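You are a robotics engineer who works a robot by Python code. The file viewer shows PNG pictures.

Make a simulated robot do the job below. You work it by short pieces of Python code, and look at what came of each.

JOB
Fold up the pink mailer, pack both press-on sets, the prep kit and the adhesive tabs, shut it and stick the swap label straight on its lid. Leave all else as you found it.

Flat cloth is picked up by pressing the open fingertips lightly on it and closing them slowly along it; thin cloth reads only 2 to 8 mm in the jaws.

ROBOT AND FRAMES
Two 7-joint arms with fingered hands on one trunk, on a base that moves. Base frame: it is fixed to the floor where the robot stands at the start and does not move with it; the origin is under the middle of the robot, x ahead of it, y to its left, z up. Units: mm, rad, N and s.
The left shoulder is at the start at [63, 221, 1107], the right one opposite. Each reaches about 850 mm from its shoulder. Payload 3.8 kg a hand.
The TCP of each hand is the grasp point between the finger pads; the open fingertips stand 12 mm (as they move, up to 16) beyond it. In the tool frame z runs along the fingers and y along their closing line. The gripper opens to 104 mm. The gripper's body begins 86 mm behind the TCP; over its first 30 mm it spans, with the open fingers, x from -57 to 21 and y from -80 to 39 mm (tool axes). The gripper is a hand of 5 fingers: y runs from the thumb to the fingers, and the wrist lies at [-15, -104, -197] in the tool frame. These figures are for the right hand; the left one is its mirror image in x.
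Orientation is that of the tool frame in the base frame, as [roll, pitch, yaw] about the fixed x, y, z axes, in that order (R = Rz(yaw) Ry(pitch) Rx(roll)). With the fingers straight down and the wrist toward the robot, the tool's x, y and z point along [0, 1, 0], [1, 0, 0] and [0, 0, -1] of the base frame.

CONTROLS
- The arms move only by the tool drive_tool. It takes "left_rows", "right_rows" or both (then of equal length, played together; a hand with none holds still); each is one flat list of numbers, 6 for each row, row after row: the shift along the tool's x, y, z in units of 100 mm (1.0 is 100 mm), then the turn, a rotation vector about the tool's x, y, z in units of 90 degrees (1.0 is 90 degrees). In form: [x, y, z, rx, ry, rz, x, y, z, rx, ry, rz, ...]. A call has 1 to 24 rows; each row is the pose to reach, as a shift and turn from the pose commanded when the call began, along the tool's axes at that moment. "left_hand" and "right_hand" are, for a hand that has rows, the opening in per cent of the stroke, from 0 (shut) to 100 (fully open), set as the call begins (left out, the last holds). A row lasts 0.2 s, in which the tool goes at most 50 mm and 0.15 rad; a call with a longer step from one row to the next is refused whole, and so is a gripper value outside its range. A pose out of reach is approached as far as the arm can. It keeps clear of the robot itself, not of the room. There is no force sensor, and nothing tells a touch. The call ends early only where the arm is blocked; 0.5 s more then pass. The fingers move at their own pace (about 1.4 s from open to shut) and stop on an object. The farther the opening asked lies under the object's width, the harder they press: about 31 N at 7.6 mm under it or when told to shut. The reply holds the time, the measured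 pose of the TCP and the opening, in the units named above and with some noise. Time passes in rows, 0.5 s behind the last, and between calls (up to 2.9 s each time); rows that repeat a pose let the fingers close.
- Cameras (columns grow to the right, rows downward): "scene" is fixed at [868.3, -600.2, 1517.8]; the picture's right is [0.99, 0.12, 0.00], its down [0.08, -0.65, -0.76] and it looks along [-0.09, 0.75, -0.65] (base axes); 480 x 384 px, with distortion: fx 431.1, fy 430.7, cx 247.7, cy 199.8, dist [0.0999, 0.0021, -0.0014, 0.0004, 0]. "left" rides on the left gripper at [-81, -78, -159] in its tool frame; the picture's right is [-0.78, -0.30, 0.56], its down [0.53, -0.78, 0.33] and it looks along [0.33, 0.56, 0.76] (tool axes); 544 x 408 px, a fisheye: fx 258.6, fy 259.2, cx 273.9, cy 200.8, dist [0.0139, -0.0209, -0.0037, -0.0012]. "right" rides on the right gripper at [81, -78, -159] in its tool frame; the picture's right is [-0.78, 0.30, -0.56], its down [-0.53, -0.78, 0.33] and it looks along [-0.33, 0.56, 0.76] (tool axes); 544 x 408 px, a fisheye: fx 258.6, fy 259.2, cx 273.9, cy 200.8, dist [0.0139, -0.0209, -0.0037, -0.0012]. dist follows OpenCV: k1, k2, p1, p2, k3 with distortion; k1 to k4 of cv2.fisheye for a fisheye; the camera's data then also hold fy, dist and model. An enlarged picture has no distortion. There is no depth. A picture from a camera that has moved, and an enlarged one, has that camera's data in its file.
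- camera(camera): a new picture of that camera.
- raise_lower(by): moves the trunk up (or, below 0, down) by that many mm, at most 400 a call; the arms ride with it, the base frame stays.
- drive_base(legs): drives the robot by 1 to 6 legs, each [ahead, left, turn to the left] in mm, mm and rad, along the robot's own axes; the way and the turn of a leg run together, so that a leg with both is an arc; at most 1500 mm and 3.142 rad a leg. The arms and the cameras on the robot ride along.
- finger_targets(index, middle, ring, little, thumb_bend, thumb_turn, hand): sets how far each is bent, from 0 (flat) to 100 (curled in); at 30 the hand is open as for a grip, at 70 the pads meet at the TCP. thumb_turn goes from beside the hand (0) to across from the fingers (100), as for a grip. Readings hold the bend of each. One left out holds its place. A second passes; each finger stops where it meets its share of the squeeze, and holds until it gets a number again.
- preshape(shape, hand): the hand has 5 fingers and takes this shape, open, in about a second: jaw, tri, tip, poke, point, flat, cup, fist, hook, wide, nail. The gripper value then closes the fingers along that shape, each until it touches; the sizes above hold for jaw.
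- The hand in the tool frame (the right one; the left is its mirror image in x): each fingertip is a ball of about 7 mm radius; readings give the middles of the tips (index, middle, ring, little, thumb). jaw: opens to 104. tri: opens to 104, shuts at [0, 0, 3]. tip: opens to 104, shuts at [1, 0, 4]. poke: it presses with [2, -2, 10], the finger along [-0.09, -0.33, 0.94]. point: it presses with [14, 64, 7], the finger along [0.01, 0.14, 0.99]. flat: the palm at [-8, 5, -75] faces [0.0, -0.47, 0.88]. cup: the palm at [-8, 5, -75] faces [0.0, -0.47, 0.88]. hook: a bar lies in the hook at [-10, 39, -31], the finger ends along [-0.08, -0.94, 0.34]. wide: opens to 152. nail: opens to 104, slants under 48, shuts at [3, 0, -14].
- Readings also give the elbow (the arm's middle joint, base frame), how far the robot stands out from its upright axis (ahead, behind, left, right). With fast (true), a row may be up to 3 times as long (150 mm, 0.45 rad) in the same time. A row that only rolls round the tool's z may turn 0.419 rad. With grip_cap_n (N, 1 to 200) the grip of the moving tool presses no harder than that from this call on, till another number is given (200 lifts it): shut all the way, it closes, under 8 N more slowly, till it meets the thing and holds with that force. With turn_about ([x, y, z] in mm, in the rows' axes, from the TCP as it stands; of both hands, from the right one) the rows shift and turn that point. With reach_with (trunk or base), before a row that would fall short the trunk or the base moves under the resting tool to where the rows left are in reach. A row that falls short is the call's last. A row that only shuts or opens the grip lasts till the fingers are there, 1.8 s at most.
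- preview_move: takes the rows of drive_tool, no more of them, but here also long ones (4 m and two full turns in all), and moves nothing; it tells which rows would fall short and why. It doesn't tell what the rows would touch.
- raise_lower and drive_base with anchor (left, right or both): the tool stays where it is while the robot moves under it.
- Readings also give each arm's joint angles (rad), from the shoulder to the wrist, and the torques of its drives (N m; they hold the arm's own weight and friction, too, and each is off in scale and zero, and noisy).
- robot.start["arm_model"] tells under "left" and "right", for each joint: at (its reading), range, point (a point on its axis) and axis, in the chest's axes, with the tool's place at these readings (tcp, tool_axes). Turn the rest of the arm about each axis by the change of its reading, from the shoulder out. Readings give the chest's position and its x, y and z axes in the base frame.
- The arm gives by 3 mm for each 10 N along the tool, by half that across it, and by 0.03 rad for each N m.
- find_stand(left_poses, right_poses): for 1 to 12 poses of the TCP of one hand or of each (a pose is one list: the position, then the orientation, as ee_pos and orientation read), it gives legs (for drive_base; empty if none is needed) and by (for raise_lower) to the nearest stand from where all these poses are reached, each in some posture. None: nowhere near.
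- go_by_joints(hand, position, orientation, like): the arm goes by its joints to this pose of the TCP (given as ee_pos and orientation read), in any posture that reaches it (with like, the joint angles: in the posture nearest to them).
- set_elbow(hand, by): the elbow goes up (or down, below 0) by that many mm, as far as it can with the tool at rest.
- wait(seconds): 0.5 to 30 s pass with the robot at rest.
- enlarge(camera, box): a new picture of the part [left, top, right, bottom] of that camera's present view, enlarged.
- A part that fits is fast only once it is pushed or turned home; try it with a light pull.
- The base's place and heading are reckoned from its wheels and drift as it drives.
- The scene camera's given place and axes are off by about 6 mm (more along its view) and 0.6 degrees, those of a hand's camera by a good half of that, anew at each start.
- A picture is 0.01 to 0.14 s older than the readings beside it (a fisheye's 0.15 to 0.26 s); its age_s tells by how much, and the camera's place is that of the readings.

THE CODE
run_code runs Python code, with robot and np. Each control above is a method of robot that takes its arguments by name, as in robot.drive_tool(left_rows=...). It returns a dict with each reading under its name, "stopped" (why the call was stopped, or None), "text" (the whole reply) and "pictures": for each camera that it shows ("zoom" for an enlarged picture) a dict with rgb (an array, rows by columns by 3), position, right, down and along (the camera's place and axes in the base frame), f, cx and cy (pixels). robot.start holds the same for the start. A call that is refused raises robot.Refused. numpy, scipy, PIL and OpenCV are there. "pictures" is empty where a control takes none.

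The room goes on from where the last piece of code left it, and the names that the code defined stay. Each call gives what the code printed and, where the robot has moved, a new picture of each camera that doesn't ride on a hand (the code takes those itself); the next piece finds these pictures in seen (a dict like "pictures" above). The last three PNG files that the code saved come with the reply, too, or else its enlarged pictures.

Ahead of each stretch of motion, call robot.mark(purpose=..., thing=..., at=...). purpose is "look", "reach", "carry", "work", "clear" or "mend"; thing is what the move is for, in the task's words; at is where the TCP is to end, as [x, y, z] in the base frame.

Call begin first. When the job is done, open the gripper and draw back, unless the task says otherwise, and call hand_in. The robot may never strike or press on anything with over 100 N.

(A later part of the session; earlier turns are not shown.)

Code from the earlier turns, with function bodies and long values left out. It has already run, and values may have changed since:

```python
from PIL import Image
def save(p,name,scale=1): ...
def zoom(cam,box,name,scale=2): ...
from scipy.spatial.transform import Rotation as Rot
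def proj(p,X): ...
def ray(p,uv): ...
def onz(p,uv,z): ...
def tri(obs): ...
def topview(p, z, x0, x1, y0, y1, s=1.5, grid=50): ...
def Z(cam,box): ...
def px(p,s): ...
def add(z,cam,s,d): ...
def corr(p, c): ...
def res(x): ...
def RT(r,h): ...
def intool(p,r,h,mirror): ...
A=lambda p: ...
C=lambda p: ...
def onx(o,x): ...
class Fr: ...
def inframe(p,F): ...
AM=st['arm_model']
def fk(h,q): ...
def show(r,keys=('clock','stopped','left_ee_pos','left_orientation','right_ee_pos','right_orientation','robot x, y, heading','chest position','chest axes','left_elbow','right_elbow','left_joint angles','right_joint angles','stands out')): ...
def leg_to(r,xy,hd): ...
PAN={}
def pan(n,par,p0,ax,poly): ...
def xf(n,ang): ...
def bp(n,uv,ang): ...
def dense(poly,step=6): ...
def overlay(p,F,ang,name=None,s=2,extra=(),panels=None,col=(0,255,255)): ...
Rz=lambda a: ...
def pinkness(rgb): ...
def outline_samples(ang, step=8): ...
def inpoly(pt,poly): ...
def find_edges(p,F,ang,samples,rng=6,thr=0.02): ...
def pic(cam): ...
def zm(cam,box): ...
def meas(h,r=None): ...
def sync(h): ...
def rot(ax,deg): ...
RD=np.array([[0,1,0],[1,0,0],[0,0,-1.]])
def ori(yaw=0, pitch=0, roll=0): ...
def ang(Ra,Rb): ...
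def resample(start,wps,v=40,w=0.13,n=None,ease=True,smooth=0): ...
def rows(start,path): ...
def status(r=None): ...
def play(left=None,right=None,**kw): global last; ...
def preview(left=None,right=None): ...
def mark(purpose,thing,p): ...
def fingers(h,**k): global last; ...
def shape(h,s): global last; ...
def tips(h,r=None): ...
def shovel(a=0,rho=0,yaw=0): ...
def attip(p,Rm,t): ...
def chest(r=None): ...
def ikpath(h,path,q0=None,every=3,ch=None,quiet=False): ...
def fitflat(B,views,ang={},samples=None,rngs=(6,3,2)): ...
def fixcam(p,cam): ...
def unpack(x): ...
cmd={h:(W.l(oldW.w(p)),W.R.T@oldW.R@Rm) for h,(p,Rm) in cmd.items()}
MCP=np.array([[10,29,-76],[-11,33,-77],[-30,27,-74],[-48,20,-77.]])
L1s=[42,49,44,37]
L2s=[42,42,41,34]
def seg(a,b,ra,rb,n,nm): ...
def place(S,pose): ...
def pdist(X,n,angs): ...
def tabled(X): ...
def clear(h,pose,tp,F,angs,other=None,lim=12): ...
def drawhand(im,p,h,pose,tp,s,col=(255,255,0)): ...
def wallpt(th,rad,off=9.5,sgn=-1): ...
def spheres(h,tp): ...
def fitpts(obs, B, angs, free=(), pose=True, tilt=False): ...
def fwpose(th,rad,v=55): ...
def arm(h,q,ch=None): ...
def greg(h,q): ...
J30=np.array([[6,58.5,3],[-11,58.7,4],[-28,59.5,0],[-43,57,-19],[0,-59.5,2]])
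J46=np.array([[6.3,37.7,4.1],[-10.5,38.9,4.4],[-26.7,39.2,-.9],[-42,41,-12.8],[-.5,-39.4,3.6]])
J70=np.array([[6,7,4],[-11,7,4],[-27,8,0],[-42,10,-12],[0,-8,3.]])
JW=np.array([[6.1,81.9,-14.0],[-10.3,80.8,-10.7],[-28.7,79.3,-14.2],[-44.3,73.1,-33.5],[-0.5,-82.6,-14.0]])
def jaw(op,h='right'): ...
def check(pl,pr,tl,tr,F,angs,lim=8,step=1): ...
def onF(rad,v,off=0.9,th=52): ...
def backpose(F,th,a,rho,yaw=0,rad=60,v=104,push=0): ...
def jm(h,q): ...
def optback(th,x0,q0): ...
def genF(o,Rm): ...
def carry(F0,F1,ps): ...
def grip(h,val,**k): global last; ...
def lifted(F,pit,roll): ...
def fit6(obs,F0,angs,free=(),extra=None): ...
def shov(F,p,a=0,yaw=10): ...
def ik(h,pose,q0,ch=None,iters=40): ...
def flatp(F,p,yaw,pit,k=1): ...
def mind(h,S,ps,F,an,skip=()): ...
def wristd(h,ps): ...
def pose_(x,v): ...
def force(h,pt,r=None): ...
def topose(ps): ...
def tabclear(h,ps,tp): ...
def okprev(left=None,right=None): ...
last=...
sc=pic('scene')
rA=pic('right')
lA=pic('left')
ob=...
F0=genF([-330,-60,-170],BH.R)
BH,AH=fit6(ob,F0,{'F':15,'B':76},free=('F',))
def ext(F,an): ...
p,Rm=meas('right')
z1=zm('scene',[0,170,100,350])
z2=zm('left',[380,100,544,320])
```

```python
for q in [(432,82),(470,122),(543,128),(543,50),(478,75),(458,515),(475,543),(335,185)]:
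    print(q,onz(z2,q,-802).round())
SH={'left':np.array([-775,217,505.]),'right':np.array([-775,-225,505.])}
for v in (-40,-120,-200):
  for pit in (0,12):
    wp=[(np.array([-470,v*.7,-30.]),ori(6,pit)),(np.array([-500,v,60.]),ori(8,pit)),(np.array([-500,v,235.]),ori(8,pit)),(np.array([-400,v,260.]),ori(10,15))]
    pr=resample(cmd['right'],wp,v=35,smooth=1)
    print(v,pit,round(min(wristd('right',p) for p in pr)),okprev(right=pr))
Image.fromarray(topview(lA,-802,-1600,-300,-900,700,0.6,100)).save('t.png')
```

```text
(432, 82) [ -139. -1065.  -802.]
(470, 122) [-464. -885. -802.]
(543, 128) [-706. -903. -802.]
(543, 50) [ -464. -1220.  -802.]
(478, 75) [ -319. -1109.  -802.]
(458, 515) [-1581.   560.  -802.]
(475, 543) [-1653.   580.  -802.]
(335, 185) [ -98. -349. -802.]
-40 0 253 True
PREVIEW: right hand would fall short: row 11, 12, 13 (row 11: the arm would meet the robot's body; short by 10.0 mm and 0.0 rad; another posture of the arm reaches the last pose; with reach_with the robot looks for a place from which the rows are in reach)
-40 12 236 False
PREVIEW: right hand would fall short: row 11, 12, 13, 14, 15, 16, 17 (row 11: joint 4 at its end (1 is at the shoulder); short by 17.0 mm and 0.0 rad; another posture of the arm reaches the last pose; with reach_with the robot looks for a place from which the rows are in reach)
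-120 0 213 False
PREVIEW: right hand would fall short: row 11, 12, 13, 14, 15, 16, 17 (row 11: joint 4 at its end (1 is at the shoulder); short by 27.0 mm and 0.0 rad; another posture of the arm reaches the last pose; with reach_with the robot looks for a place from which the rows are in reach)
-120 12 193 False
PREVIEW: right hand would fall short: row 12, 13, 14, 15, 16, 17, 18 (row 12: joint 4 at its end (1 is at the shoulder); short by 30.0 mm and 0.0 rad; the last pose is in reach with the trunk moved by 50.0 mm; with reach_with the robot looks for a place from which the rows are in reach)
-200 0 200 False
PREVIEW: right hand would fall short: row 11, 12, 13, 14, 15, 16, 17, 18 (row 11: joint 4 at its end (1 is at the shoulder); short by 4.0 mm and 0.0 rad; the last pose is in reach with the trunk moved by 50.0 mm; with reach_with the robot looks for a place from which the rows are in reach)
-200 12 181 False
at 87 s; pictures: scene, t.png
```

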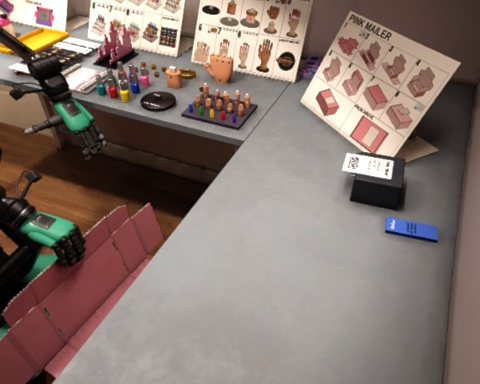

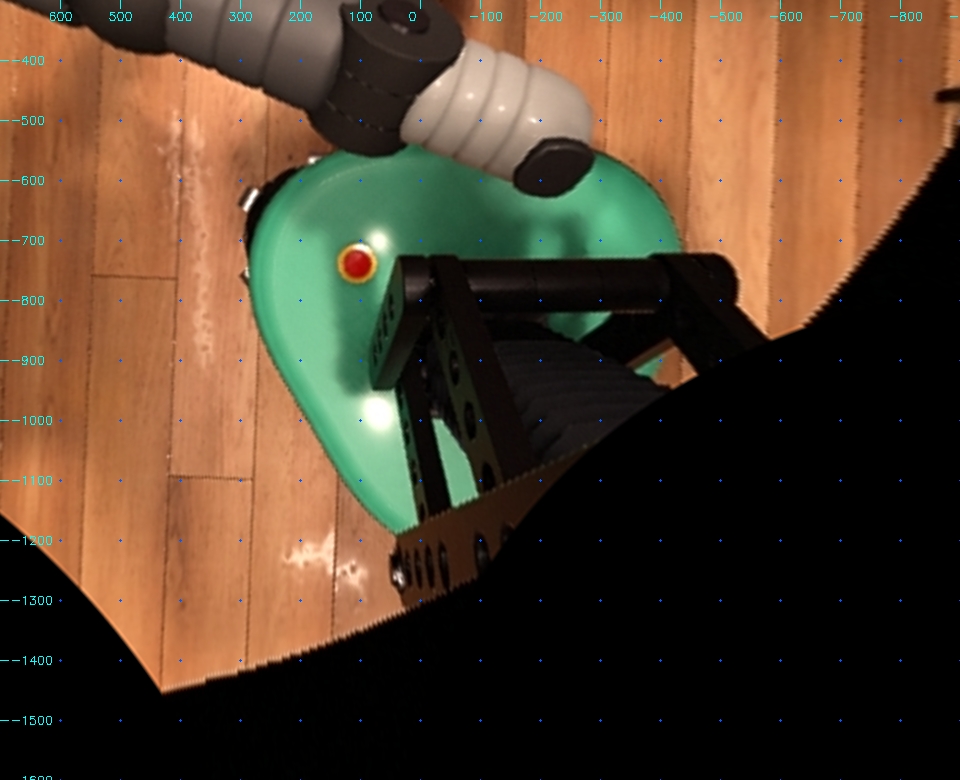

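```python
print(np.round(AM['left']['range'],2).tolist());print(np.round(AM['right']['range'],2).tolist())
print(J70,J46,J30,JW); print(MCP,L1s,L2s)
cp0,cR0=chest();print(cp0,cR0.round(3))
p,Rm,pts,axs=fk('left',np.array(last['left_joint angles']));print(pts.round(), np.linalg.norm(pts[3]-pts[1]),np.linalg.norm(pts[5]-pts[3]))
def inbox(F,p,Rm): return (F.w(np.array(p,float)),F.R@Rm)
def sidepose(sg,u,s,z,p,yaw=90):  # TCP at inward distance s from the outer wall plane; sg=+1 left side
    return np.array([u,sg*(118.5-s),z]),ori(-sg*yaw,p)
def earpose(sg,v,z,r,u=4): return np.array([u,sg*v,z]),rot('x',-sg*r)@RD
print(earpose(1,160,40,45)[1].round(2))
for ru,dz in ((-560,0),(-560,-150),(-500,0),(-500,-100),(-500,-200),(-430,-100)):
  for by in (35,50):
    F=Fr((-15,-30),np.radians(by),0);ch=(cp0+[ru+790,0,dz],cR0);o=[]
    q=np.array([-.5,.5,0,1.8,0,0,0])
    for nm,ps in (('ear0',earpose(1,165,40,45)),('ear1',earpose(1,85,45,45)),('A0',sidepose(1,-45,-115,10,55)),('A90',sidepose(1,-25,15,165,50)),('B',sidepose(1,-10,80,110,45)),('C',sidepose(1,-10,15,90,45)),('D',sidepose(1,-10,3,35,0))):
        q,e,ea,pts=ik('left',inbox(F,*ps),q,ch);o.append('%s %d/%d %s'%(nm,e,ea,q[4:].round(1)))
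    print(ru,dz,by,' | '.join(o))
```

```text
[[-1.15, 2.97], [-0.4, 2.57], [-2.57, 2.57], [0.03, 2.51], [-2.86, 2.86], [-2.01, 2.01], [-3.0, 3.0]]
[[-1.15, 2.97], [-0.4, 2.57], [-2.57, 2.57], [0.03, 2.51], [-2.86, 2.86], [-2.01, 2.01], [-3.0, 3.0]]
[[  6.   7.   4.]
 [-11.   7.   4.]
 [-27.   8.   0.]
 [-42.  10. -12.]
 [  0.  -8.   3.]] [[  6.3  37.7   4.1]
 [-10.5  38.9   4.4]
 [-26.7  39.2  -0.9]
 [-42.   41.  -12.8]
 [ -0.5 -39.4   3.6]] [[  6.   58.5   3. ]
 [-11.   58.7   4. ]
 [-28.   59.5   0. ]
 [-43.   57.  -19. ]
 [  0.  -59.5   2. ]] [[  6.1  81.9 -14. ]
 [-10.3  80.8 -10.7]
 [-28.7  79.3 -14.2]
 [-44.3  73.1 -33.5]
 [ -0.5 -82.6 -14. ]]
[[ 10.  29. -76.]
 [-11.  33. -77.]
 [-30.  27. -74.]
 [-48.  20. -77.]] [42, 49, 44, 37] [42, 42, 41, 34]
[-816.64020794   -4.07201677  506.01198332] [[ 1.    -0.007  0.017]
 [ 0.007  1.     0.   ]
 [-0.017  0.     1.   ]]
[[  40.  152.    0.]
 [  40.  221.    0.]
 [ -13.  267.  -53.]
 [-113.  376. -197.]
 [ -18.  363. -249.]
 [ 191.  306. -303.]
 [ 212.  300. -353.]] 293.4943030911039 329.3472303801208
[[ 0.    1.    0.  ]
 [ 0.71  0.   -0.71]
 [-0.71  0.   -0.71]]
-560 0 35 ear0 0/0 [ 0.1 -0.5  0.8] | ear1 0/0 [-0.2 -0.6  1.1] | A0 0/0 [-0.3  0.9  0.7] | A90 0/0 [-0.4  0.3  1.1] | B 0/0 [-0.5  0.3  1.2] | C 0/0 [-0.5  0.4  1.1] | D 0/0 [-0.1 -0.   1.8]
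-560 0 50 ear0 0/0 [-0.7 -0.5  1.5] | ear1 0/0 [-0.8 -0.7  1.8] | A0 0/0 [-2.2 -0.9  2.8] | A90 0/0 [-1.5 -0.3  2.2] | B 0/0 [-1.5 -0.2  2.2] | C 0/0 [-1.7 -0.3  2.5] | D 0/0 [ 0.6 -0.5  1.1]
-560 -150 35 ear0 0/0 [-0.  -1.   0.9] | ear1 0/0 [-0.2 -1.   1.2] | A0 0/0 [-0.1  0.6  0.7] | A90 0/0 [-0.1  0.1  1.3] | B 0/0 [-0.2  0.   1.3] | C 0/0 [-0.2  0.1  1.2] | D 71/7 [0.2 0.1 1.9]
-560 -150 50 ear0 0/0 [-0.6 -1.   1.4] | ear1 0/0 [-0.6 -1.2  1.6] | A0 0/0 [-1.1  0.6  1.3] | A90 0/0 [-2.4  0.8  2.5] | B 0/0 [-2.4  0.8  2.4] | C 0/0 [-2.3  0.8  2.3] | D 0/0 [-2.8  1.5  2.9]
-500 0 35 ear0 0/0 [ 0.1 -0.5  0.7] | ear1 0/0 [-0.3 -0.5  1.1] | A0 0/0 [-0.4  1.   0.7] | A90 0/0 [-0.5  0.3  1.1] | B 0/0 [-0.6  0.2  1.2] | C 0/0 [-0.5  0.4  1.1] | D 0/0 [ 0.4 -0.2  1.3]
-500 0 50 ear0 0/0 [-0.7 -0.4  1.4] | ear1 0/0 [-0.9 -0.7  1.9] | A0 0/0 [-2.2 -0.9  2.8] | A90 0/0 [-1.5 -0.3  2.1] | B 0/0 [-1.3 -0.2  1.9] | C 0/0 [-1.7 -0.3  2.3] | D 0/0 [ 0.4 -0.7  1. ]
-500 -100 35 ear0 0/0 [-0.  -0.8  0.9] | ear1 0/0 [-0.3 -0.9  1.2] | A0 0/0 [-0.3  0.7  0.7] | A90 0/0 [-0.3  0.1  1.2] | B 0/0 [-0.4  0.   1.3] | C 0/0 [-0.4  0.1  1.2] | D 0/0 [ 0.8 -0.2  1. ]
-500 -100 50 ear0 0/0 [-0.7 -0.8  1.5] | ear1 0/0 [-0.7 -1.   1.7] | A0 0/0 [-2.2 -0.7  2.6] | A90 0/0 [-0.7 -0.4  1.5] | B 0/0 [-0.6 -0.4  1.3] | C 0/0 [-0.8 -0.3  1.5] | D 0/0 [ 0.6 -0.9  0.7]
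-500 -200 35 ear0 0/0 [-0.1 -1.1  1. ] | ear1 0/0 [-0.3 -1.2  1.2] | A0 0/0 [-0.1  0.6  0.7] | A90 0/0 [ 0.1 -0.   1.1] | B 0/0 [ 0.1 -0.1  1.1] | C 0/0 [0.  0.  1.1] | D 0/0 [ 1.4 -0.5  0.4]
-500 -200 50 ear0 3/0 [-0.7 -1.1  1.4] | ear1 0/0 [-0.7 -1.3  1.5] | A0 0/0 [-1.1  0.6  1.3] | A90 9/1 [-2.5  1.   2.5] | B 0/0 [-2.6  0.9  2.5] | C 0/0 [-2.4  0.9  2.4] | D 0/0 [-2.8  1.7  3. ]
-430 -100 35 ear0 0/0 [-0.  -0.7  0.8] | ear1 0/0 [-0.3 -0.8  1.1] | A0 0/0 [-0.4  0.8  0.7] | A90 0/0 [-0.4  0.1  1.2] | B 0/0 [-0.4 -0.1  1.2] | C 0/0 [-0.5  0.1  1.2] | D 0/0 [ 0.8 -0.7  0.6]
-430 -100 50 ear0 0/0 [-0.8 -0.5  1.5] | ear1 0/0 [-0.9 -0.9  1.7] | A0 0/0 [-2.3 -0.8  2.6] | A90 0/0 [-0.9 -0.4  1.5] | B 0/0 [-0.6 -0.4  1.2] | C 0/0 [-1.  -0.3  1.5] | D 0/0 [ 0.5 -1.1  0.7]
at 87 s; pictures: none, as the robot has not moved
```

```python
wp=[(np.array([-465,-32,-35.]),ori(8,6)),(np.array([-500,-25,55.]),ori(10,0)),(np.array([-500,-20,215.]),ori(10,0)),(np.array([-480,-20,265.]),ori(10,0))]
pr=resample(cmd['right'],wp,v=35,smooth=1)
def held(ps,F0=BH,g=cmd['right']):
    Rr=ps[1]@g[1].T;return genF(ps[0]+Rr@(F0.o-g[0]),Rr@F0.R)
for p in pr[::2]+[pr[-1]]: print(p[0].round(),ext(held(p),AH))
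if okprev(right=pr):
    mark('mend','pink mailer',pr[-1][0]);play(right=pr);status()
    sc=pic('scene');rA=pic('right');lA=pic('left');Fp=held(meas('right'))
    overlay(sc,Fp,AH,'sc.png',2.4);overlay(rA,Fp,AH,'r.png',2);overlay(lA,Fp,AH,'l.png',2)
```

```text
[-381.  -37.  -67.] (array([-416., -321., -273.]), array([-65., 224., -31.]))
[-438.  -34.  -45.] (array([-471., -318., -270.]), array([-137.,  227.,  -10.]))
[-478.  -29.   -2.] (array([-508., -316., -247.]), array([-194.,  232.,   34.]))
[-497.  -25.   59.] (array([-528., -314., -205.]), array([-231.,  235.,   96.]))
[-500.  -23.  122.] (array([-530., -312., -141.]), array([-233.,  238.,  160.]))
[-500.  -21.  187.] (array([-530., -310.,  -77.]), array([-233.,  240.,  224.]))
[-488.  -20.  245.] (array([-518., -309.,  -18.]), array([-221.,  241.,  283.]))
[-480.  -20.  265.] (array([-510., -309.,    2.]), array([-213.,  241.,  303.]))
left pos [-587.3  274.5  -16.2] err [-0.6 -0.2  0.9] roterr [0. 0. 0.] open 152.3 q [-0.78  0.55  0.04  2.14  0.43 -0.92  0.  ]
right pos [-478.6  -20.7  265.9] err [ 1.4 -0.7  0.9] roterr [ 0.1 -0.   0.1] open 0.1 q [ 0.14  0.08 -0.74  2.46 -0.22 -1.95  0.47]
t 90.4 stopped None
at 90 s; pictures: scene, sc.png, r.png, l.png
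```

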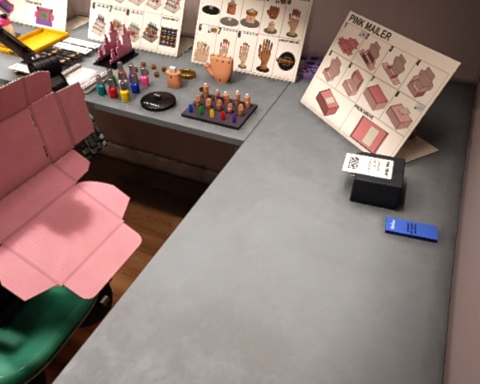

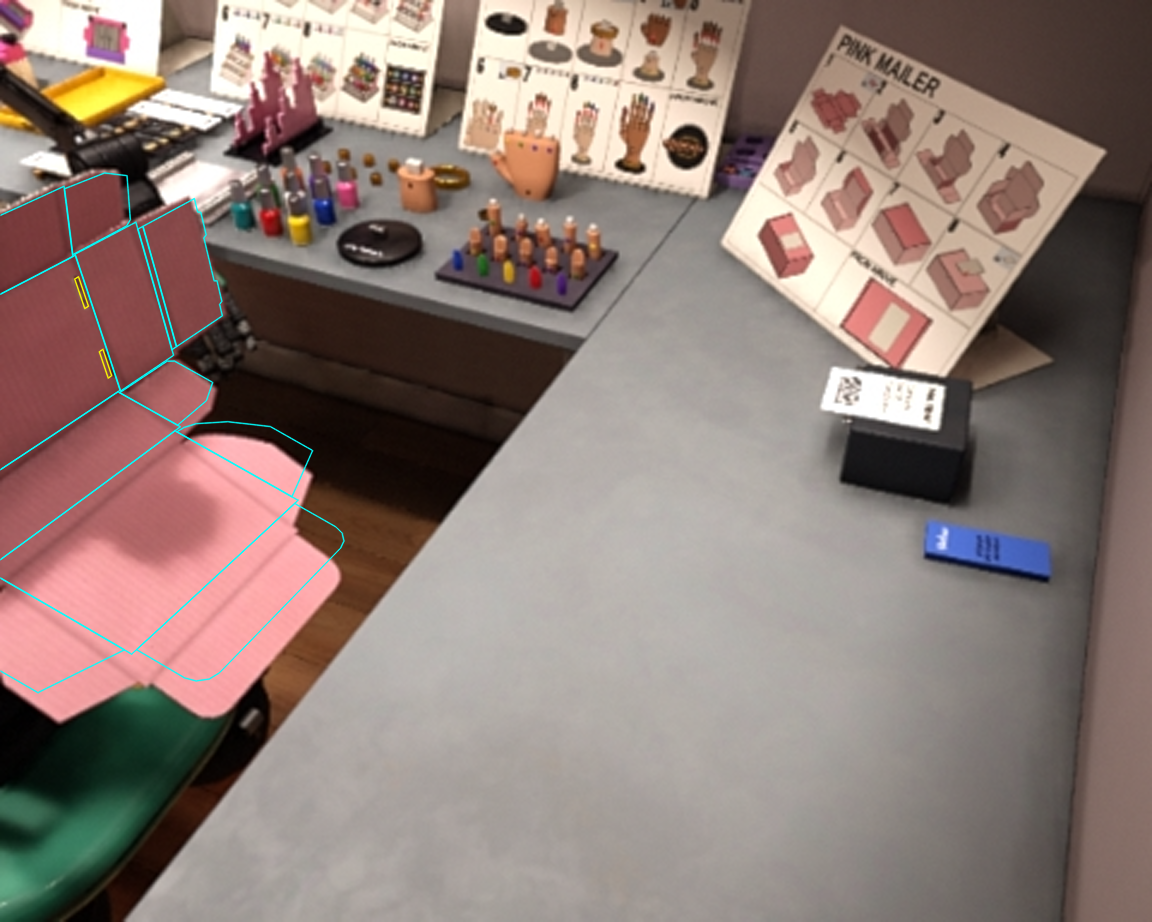

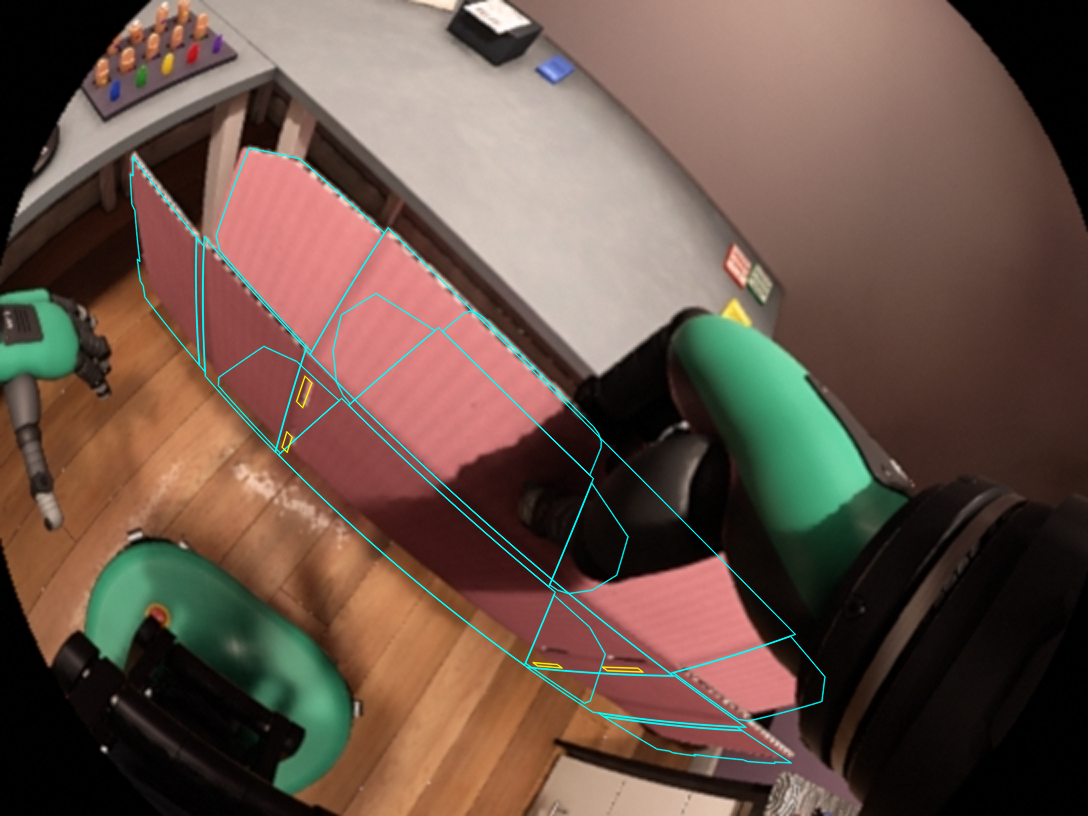

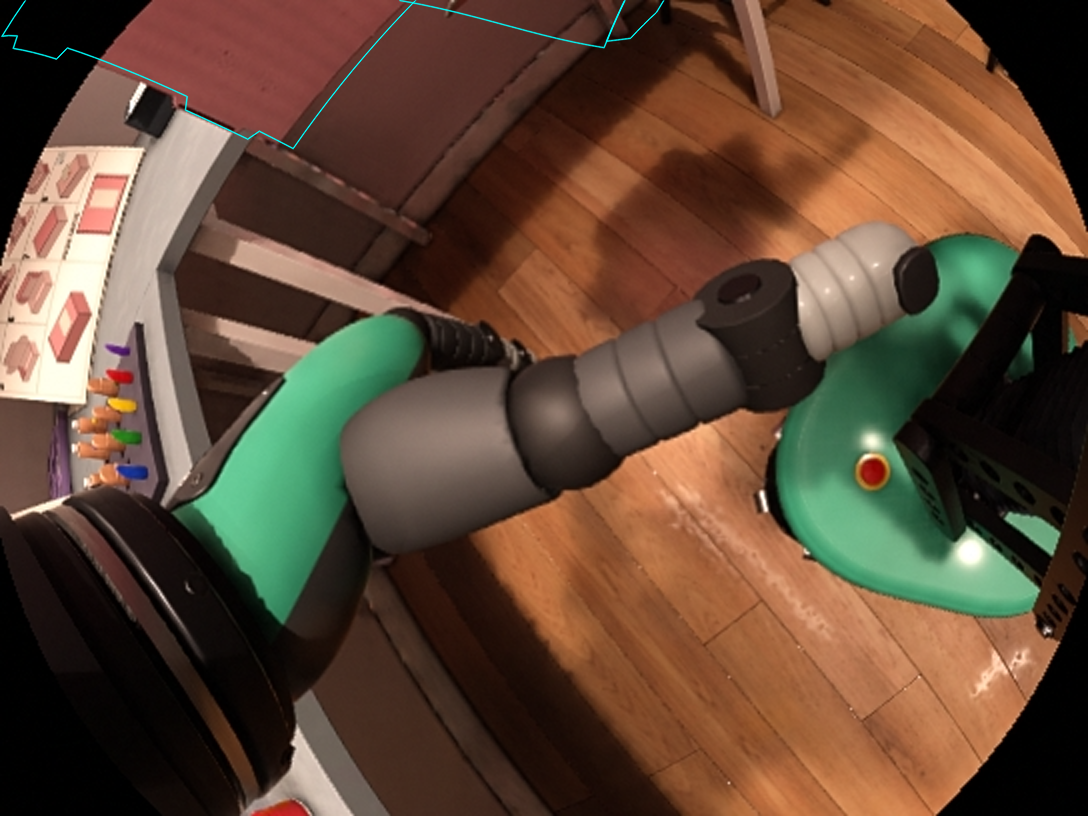

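```python
ob=[(sc,'iL',(-68.4,270),px((194,199),2.4)),(sc,'iL',(68.4,270),px((223,315),2.4)),(sc,'base',(74.5,117),px((121,392),2.4)),
(sc,'dL',(262.9,171.1),px((312,476),2.4)),(sc,'dR',(262.9,-171.1),px((61,722),2.4)),(sc,'lid',(292.3,105),px((296,530),2.4)),(sc,'lid',(292.3,-105),px((143,685),2.4)),(sc,'eBL',(129.2,185.4),px((216,388),2.4)),
(rA,'iL',(-68.4,270),px((134,153),2)),(rA,'iR',(-68.4,-270),px((794,754),2)),(rA,'eFL',(-129.2,185.5),px((249,148),2)),(rA,'F',(-147.5,115.7),px((388,229),2)),
(lA,'iL',(68.4,270),px((284,138),2))]
BH,AH=fit6(ob,Fp,AH,free=('F','B'));gH=meas('right')
print(ext(BH,AH));overlay(sc,BH,AH,'sc.png',2.4)
print(BH.w(bp('T',[[358,84],[358,-84]],AH)).round(), BH.w([[74.5,118,0],[74.5,-118,0]]).round())
p,Rm=gH;print('pinch in F flat', (BH.l(p)-xf('F',AH)[1])@xf('F',AH)[0]);RF=(BH.R@xf('F',AH)[0]);print((RF.T@Rm).round(3))
print(((BH.l(tips('right'))-xf('F',AH)[1])@xf('F',AH)[0]).round(1))
```

```text
pose [-481.2  -36.4  154.6] [-84.9  89.  -87.6] {'F': 11.6, 'B': 60.5} res [3.5 1.5 3.2 0.8 5.8 1.1 3.2 2.4 0.8 4.  0.4 1.2 0.8]
(array([-494., -311.,  -61.]), array([-230.,  238.,  303.]))
[[-231.   32.  -60.]
 [-238. -136.  -57.]] [[-476.   80.   78.]
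 [-487. -156.   82.]]
pinch in F flat [-111.20170587   13.8532357    -5.48157965]
[[ 0.026 -0.199  0.98 ]
 [ 0.975  0.221  0.019]
 [-0.22   0.955  0.2  ]]
[[-1.083e+02  1.990e+01 -7.000e-01]
 [-1.096e+02  3.900e+00 -3.000e-01]
 [-1.115e+02 -1.350e+01 -1.000e-01]
 [-1.253e+02 -2.710e+01  2.700e+00]
 [-1.084e+02  1.220e+01 -1.150e+01]]
at 90 s; pictures: sc.png
```

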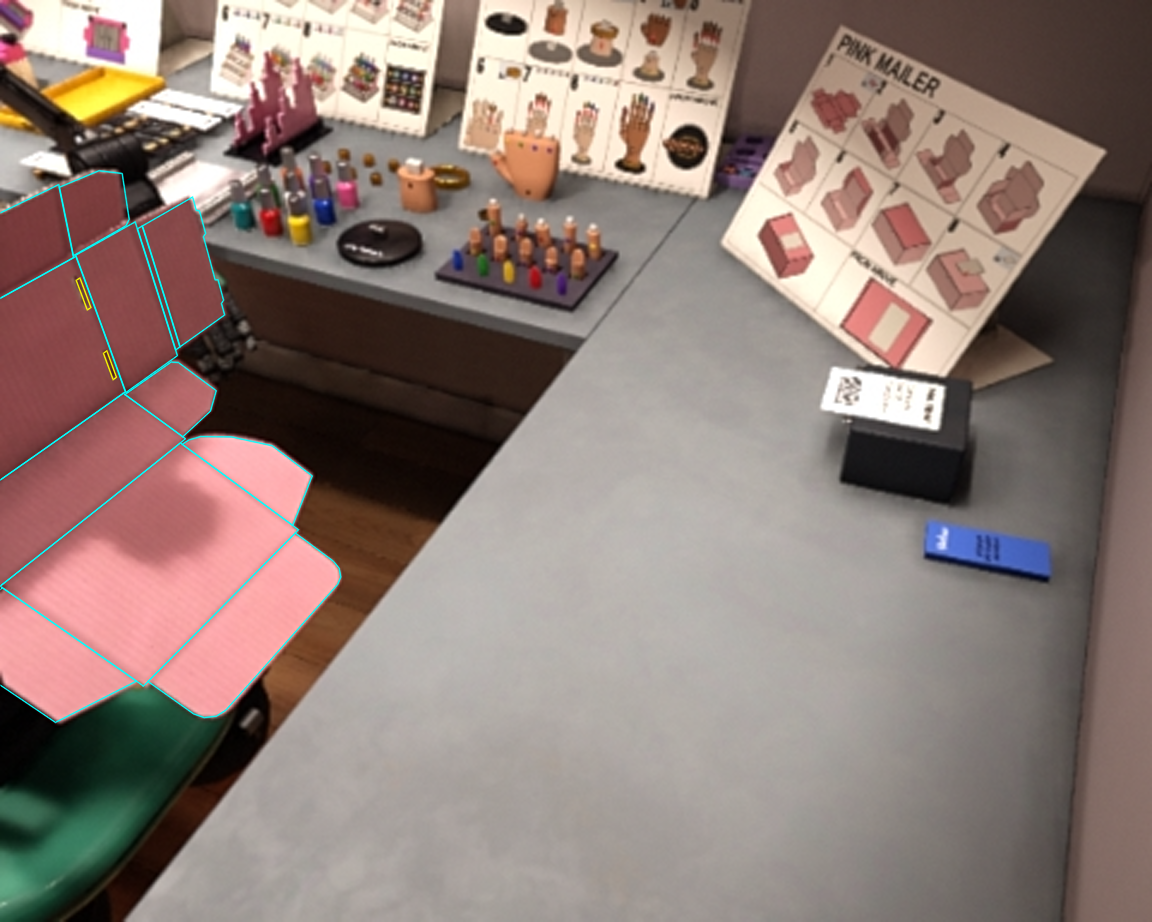

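```python
wp=[(np.array([-472,-12,315.]),ori(10,5)),(np.array([-450,-10,350.]),ori(10,12)),(np.array([-385,-25,355.]),ori(14,20))]
pr=resample(cmd['right'],wp,v=30,smooth=1)
for p in pr:
    X=held(p,BH,gH).w(bp('T',[[358,84],[358,-84]],AH));print(p[0].round(),X.round().tolist(),tabled(X).round())
if okprev(right=pr):
    mark('mend','pink mailer',pr[-1][0]);play(right=pr);status()
    sc=pic('scene');Fp=held(meas('right'),BH,gH);overlay(sc,Fp,AH,'sc.png',2.4)
```

```text
[-477.  -17.  285.] [[-219.0, 37.0, -34.0], [-228.0, -131.0, -32.0]] [76. 77.]
[-470.  -13.  311.] [[-196.0, 43.0, 7.0], [-204.0, -124.0, 7.0]] [53. 55.]
[-455.  -12.  335.] [[-155.0, 49.0, 57.0], [-163.0, -119.0, 54.0]] [60. 57.]
[-431.  -15.  349.] [[-113.0, 56.0, 95.0], [-117.0, -112.0, 88.0]] [96. 90.]
[-405.  -20.  353.] [[-74.0, 65.0, 121.0], [-73.0, -103.0, 112.0]] [123. 114.]
[-385.  -25.  355.] [[-48.0, 68.0, 135.0], [-43.0, -100.0, 125.0]] [137. 127.]
left pos [-587.5  274.6  -16.1] err [-0.8 -0.1  1. ] roterr [0. 0. 0.] open 152.3 q [-0.78  0.55  0.04  2.14  0.43 -0.92  0.  ]
right pos [-383.   -26.8  355.6] err [ 2.  -1.8  0.6] roterr [ 0.2  0.2 -0.2] open 0.1 q [ 0.39  0.15 -0.61  2.42 -0.06 -1.73  0.44]
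t 92.2 stopped None
at 92 s; pictures: scene, sc.png
```

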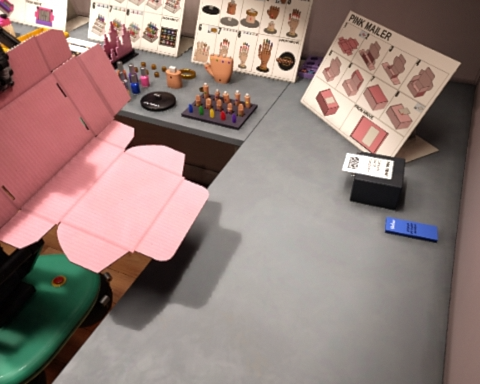

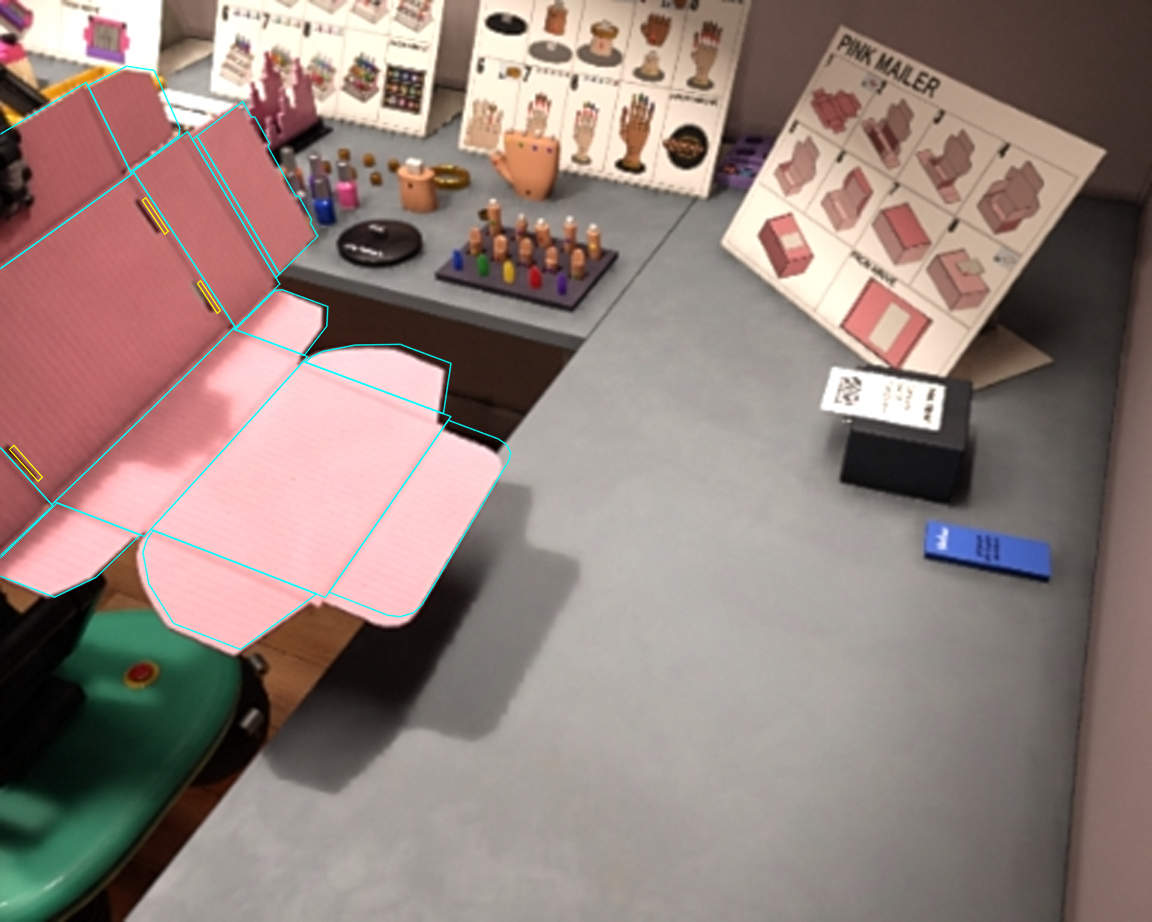

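```python
mark('mend','pink mailer',cmd['right'][0]+[300,0,0])
last=robot.drive_base(legs=[[300,0,0]]);sync('left');sync('right');show(last);status()
cp,cR=chest();SH={'left':cp+cR@[40,221,0],'right':cp+cR@[40,-221,0]};print(SH)
sc=pic('scene');rA=pic('right');lA=pic('left');Fp=held(meas('right'),BH,gH)
im=overlay(sc,Fp,AH,None,2.4);drawhand(im,sc,'right',meas('right'),last['right_fingertips'],2.4);drawhand(im,sc,'left',meas('left'),last['left_fingertips'],2.4);Image.fromarray(im).save('sc.png')
overlay(rA,Fp,AH,'r.png',2)
```

```text
clock 94.7
stopped None
left_ee_pos [521.0, 336.7, 784.2]
left_orientation [-2.881, 0.006, 1.094]
right_ee_pos [653.3, -2.9, 1156.7]
right_orientation [2.797, -0.004, 1.59]
robot x, y, heading [256.7, 109.6, -0.221]
chest position [236.8, 113.8, 1310.3]
chest axes [[0.9769, -0.2127, -0.0194], [0.2128, 0.9771, -0.0001], [0.019, -0.0041, 0.9998]]
left_elbow [201.1, 507.0, 1113.0]
right_elbow [344.6, -166.2, 1051.2]
left_joint angles [-0.775, 0.552, 0.042, 2.143, 0.429, -0.918, 0.003]
right_joint angles [0.391, 0.152, -0.613, 2.424, -0.063, -1.731, 0.438]
stands out [445.0, 347.0, 447.0, 364.0]
left pos [-285.9  280.8  -18.2] err [0. 0. 0.] roterr [0. 0. 0.] open 152.3 q [-0.78  0.55  0.04  2.14  0.43 -0.92  0.  ]
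right pos [-80.8 -20.5 354.3] err [0. 0. 0.] roterr [0. 0. 0.] open 0.1 q [ 0.39  0.15 -0.61  2.42 -0.06 -1.73  0.44]
t 94.7 stopped None
{'left': array([-475.49892587,  221.31059428,  507.12019426]), 'right': array([-470.2869237 , -220.65867403,  507.15025289])}
at 95 s; pictures: scene, sc.png, r.png
```

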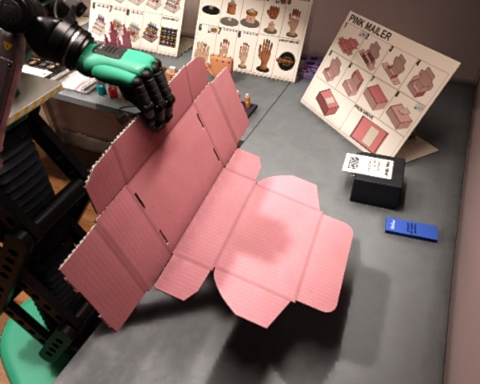

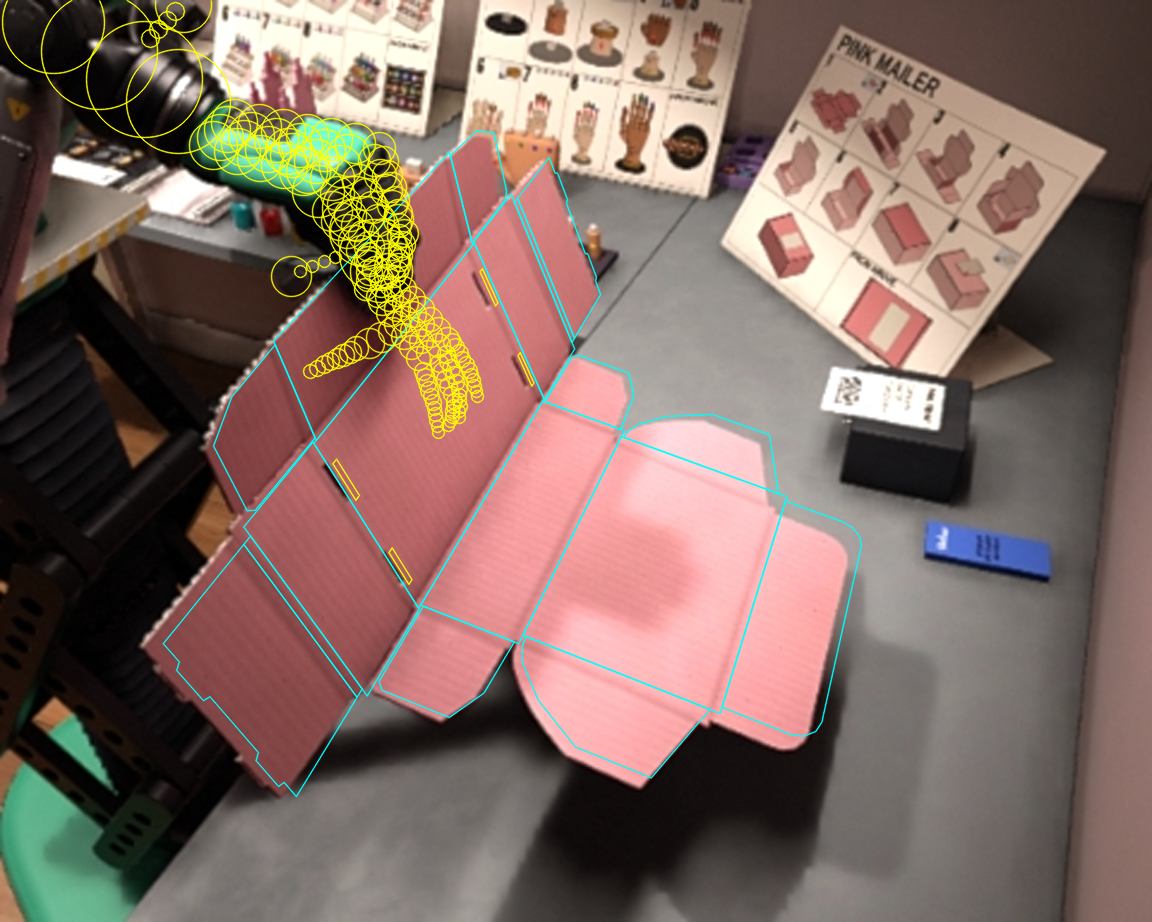

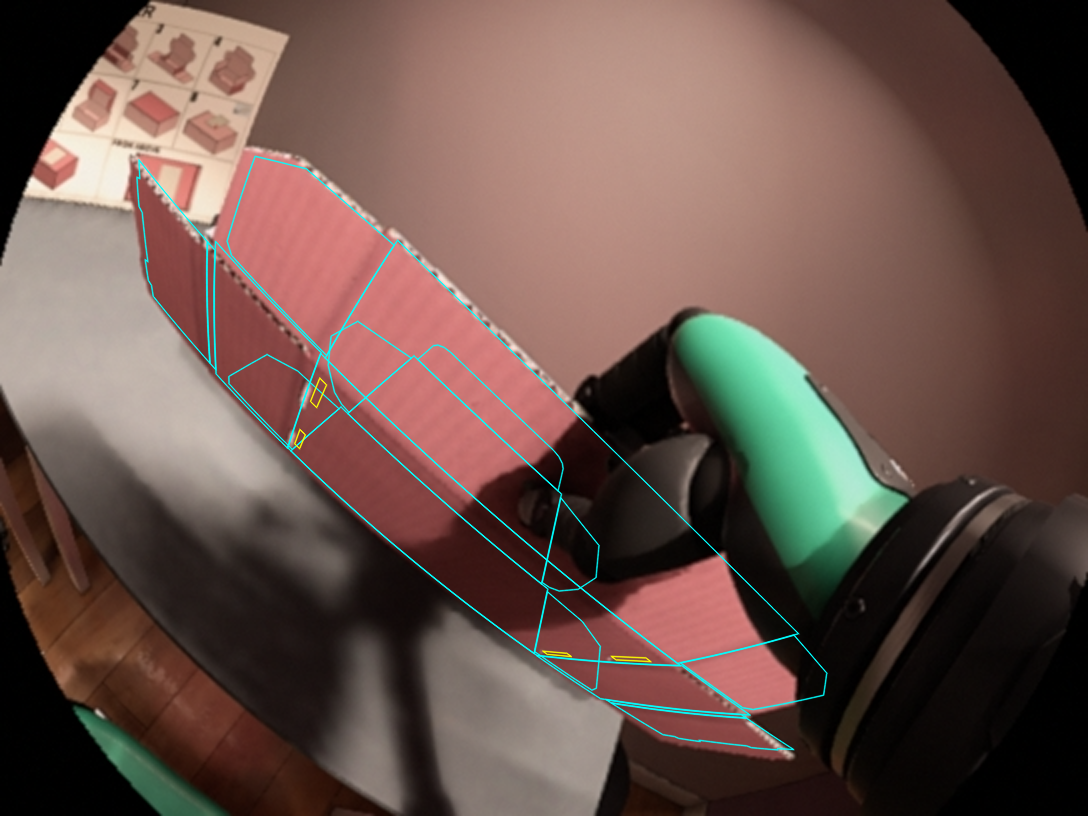

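```python
Rrel=Rot.from_matrix([[[0.037,-0.273,0.961],[0.970,0.240,0.031],[-0.239,0.932,0.273]],[[0.026,-0.199,0.98],[0.975,0.221,0.019],[-0.22,0.955,0.2]]]).mean().as_matrix()
def wallgrip(F,th,v=11.5,rho=37,Rr=None,dz=0):
    Rr=Rrel if Rr is None else Rr
    return F.w(bp('F',[-74.5-rho,v,-.9],{'F':th}))+[0,0,dz],F.R@xf('F',{'F':th})[0]@Rr
def tilted(bc,psi,tau,z=0):
    Rm=rot('z',psi)@rot('y',tau);return genF(np.r_[bc,z]-Rm@[74.5,0,0],Rm)
BL=Fr((5,-30),np.radians(40),0);bc1=BL.w(np.array([74.5,0,0]))[:2];bc0=np.array([35,-15.])
wp=[wallgrip(tilted((10,-22),5,73,70),12),wallgrip(tilted(bc0,8,72,3),14)]
for tau,t in ((60,.03),(48,.15),(36,.38),(24,.65),(12,.9),(4,1),(0,1)):
    wp.append(wallgrip(tilted(bc0+(bc1-bc0)*t,8+32*t,tau,0),87-tau,dz=-2*(tau==0)))
pr=resample(cmd['right'],wp,v=26,w=.09,smooth=1);print(len(pr))
for p in wp: print(p[0].round(),Rot.from_matrix(p[1]@RD.T).as_euler('yxz',degrees=True).round())
ikpath('right',pr,every=4)
if okprev(right=pr):
    mark('mend','pink mailer',pr[-1][0]);play(right=pr);status()
    sc=pic('scene');rA=pic('right');lA=pic('left');AN={'F':87,'B':75}
    overlay(sc,BL,AN,'sc.png',2.4);overlay(rA,BL,AN,'r.png',2);overlay(lA,BL,AN,'l.png',2)
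```

```text
18
[-39. -15. 249.] [-19.  -3.  18.]
[-16. -11. 182.] [-18.  -3.  21.]
[-42. -15. 166.] [-17.  -2.  22.]
[-63. -22. 148.] [-17.  -2.  26.]
[-74. -34. 124.] [-17.  -2.  33.]
[-75. -50.  98.] [-17.  -2.  42.]
[-66. -65.  68.] [-17.  -2.  50.]
[-61. -71.  47.] [-17.  -2.  53.]
[-62. -71.  35.] [-17.  -2.  53.]
0 [ 0.36  0.18 -0.62  2.4  -0.07 -1.67  0.44] err 0.0 0.0 elbow [-351. -253.  241.] wrist [-231.  -75.  491.]
4 [ 0.26  0.27 -0.64  2.22 -0.05 -1.36  0.43] err 0.0 0.0 elbow [-379. -280.  235.] wrist [-193.  -72.  410.]
8 [ 0.19  0.33 -0.65  2.06 -0.02 -1.11  0.42] err 0.0 0.0 elbow [-399. -297.  233.] wrist [-175.  -79.  333.]
12 [ 0.08  0.59 -0.67  2.07  0.24 -0.81  0.27] err 0.0 0.0 elbow [-429. -368.  257.] wrist [-196. -136.  277.]
16 [ 0.36  0.81 -0.97  1.78  0.9  -0.41 -0.24] err 0.0 0.0 elbow [-379. -415.  307.] wrist [-150. -199.  210.]
17 [ 0.37  0.8  -1.    1.73  0.94 -0.37 -0.28] err 0.0 0.0 elbow [-377. -412.  305.] wrist [-149. -201.  195.]
left pos [-289.7  279.8  -17.6] err [-3.8 -1.   0.6] roterr [ 0.1 -0.3  0. ] open 152.3 q [-0.78  0.55  0.04  2.14  0.43 -0.92  0.  ]
right pos [-63.9 -71.2  37. ] err [-2.3 -0.3  2.1] roterr [ 0.2 -0.2  0. ] open 0.1 q [ 0.39  0.81 -1.02  1.73  0.95 -0.35 -0.27]
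t 98.7 stopped None
at 99 s; pictures: scene, sc.png, r.png, l.png
```

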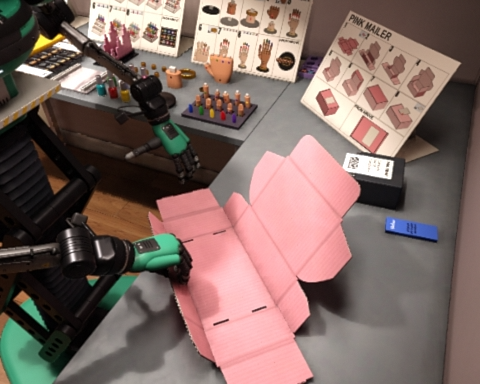

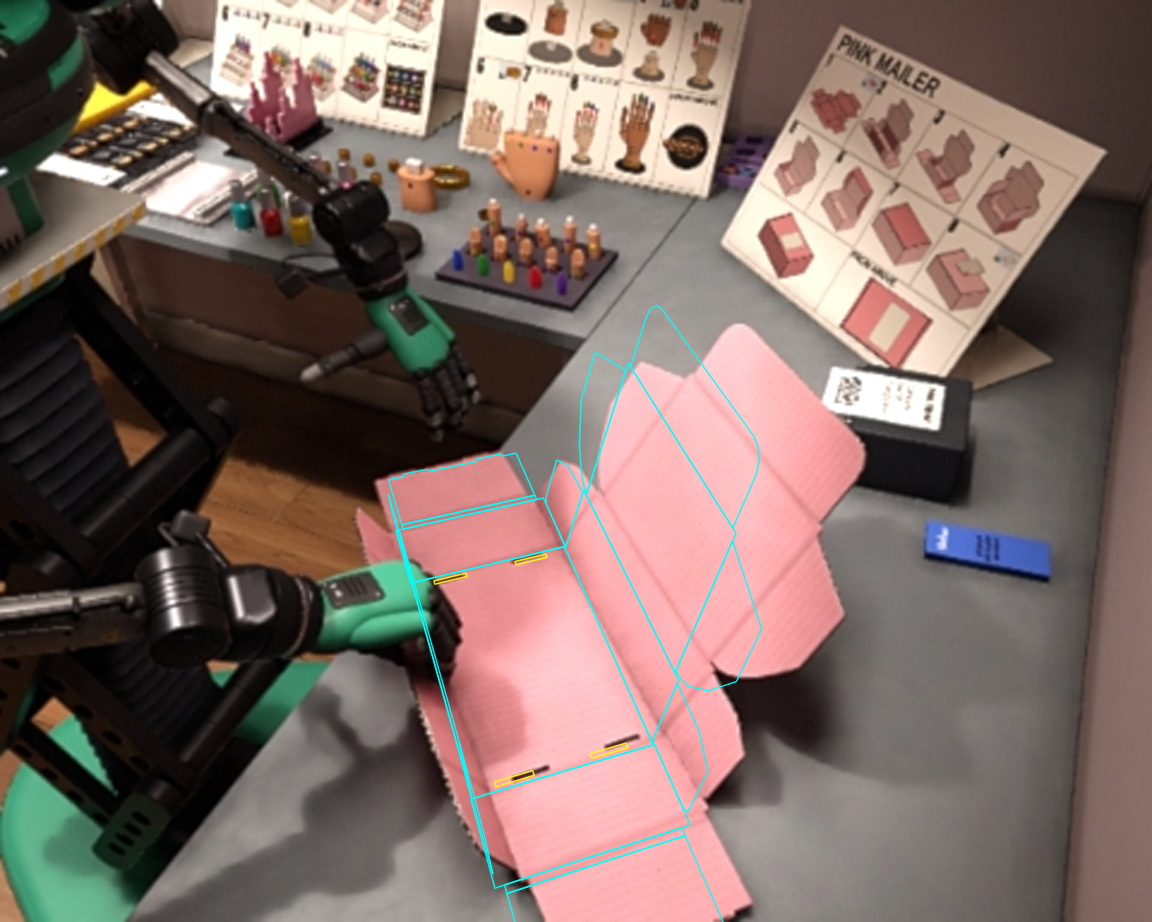

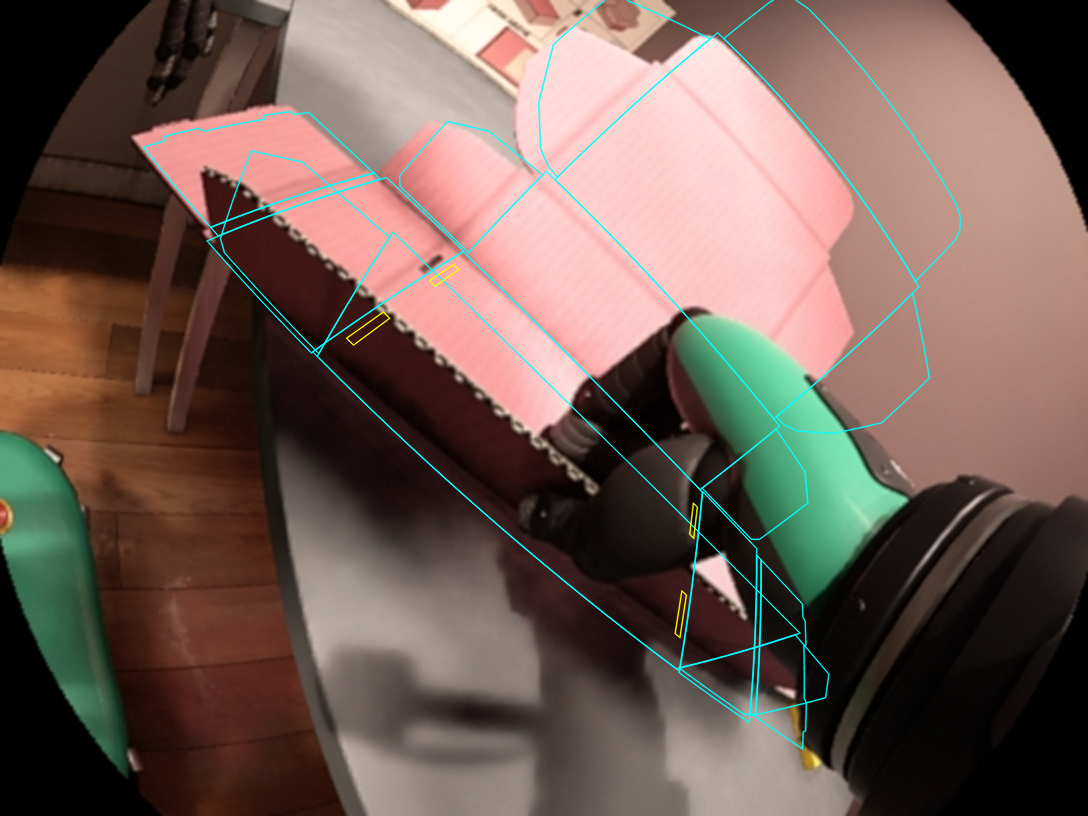

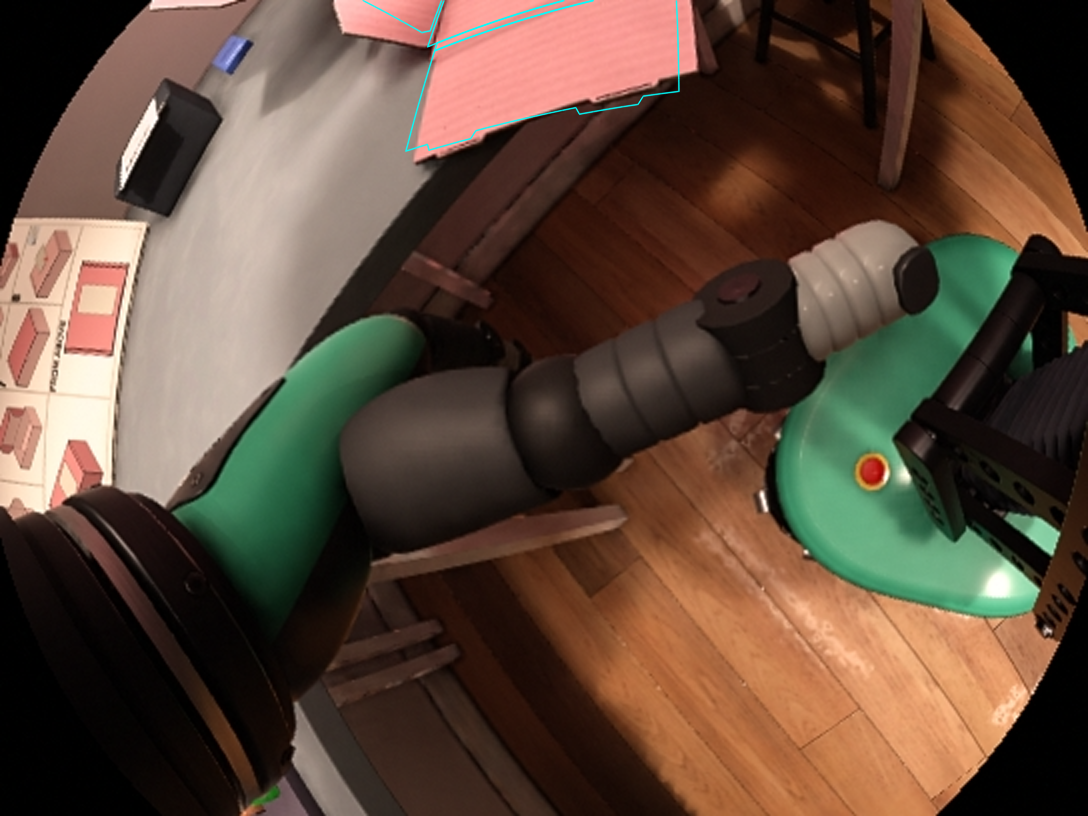

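```python
zs=zm('scene',[135,170,330,384]);zs2=zm('scene',[230,120,380,310]);save(zs,'a.png',2);save(zs2,'b.png',2);save(rA,'r.png',2);print(zs['rgb'].shape,zs2['rgb'].shape)
```

```text
(384, 480, 3) (384, 480, 3)
at 99 s; pictures: a.png, b.png, r.png
```

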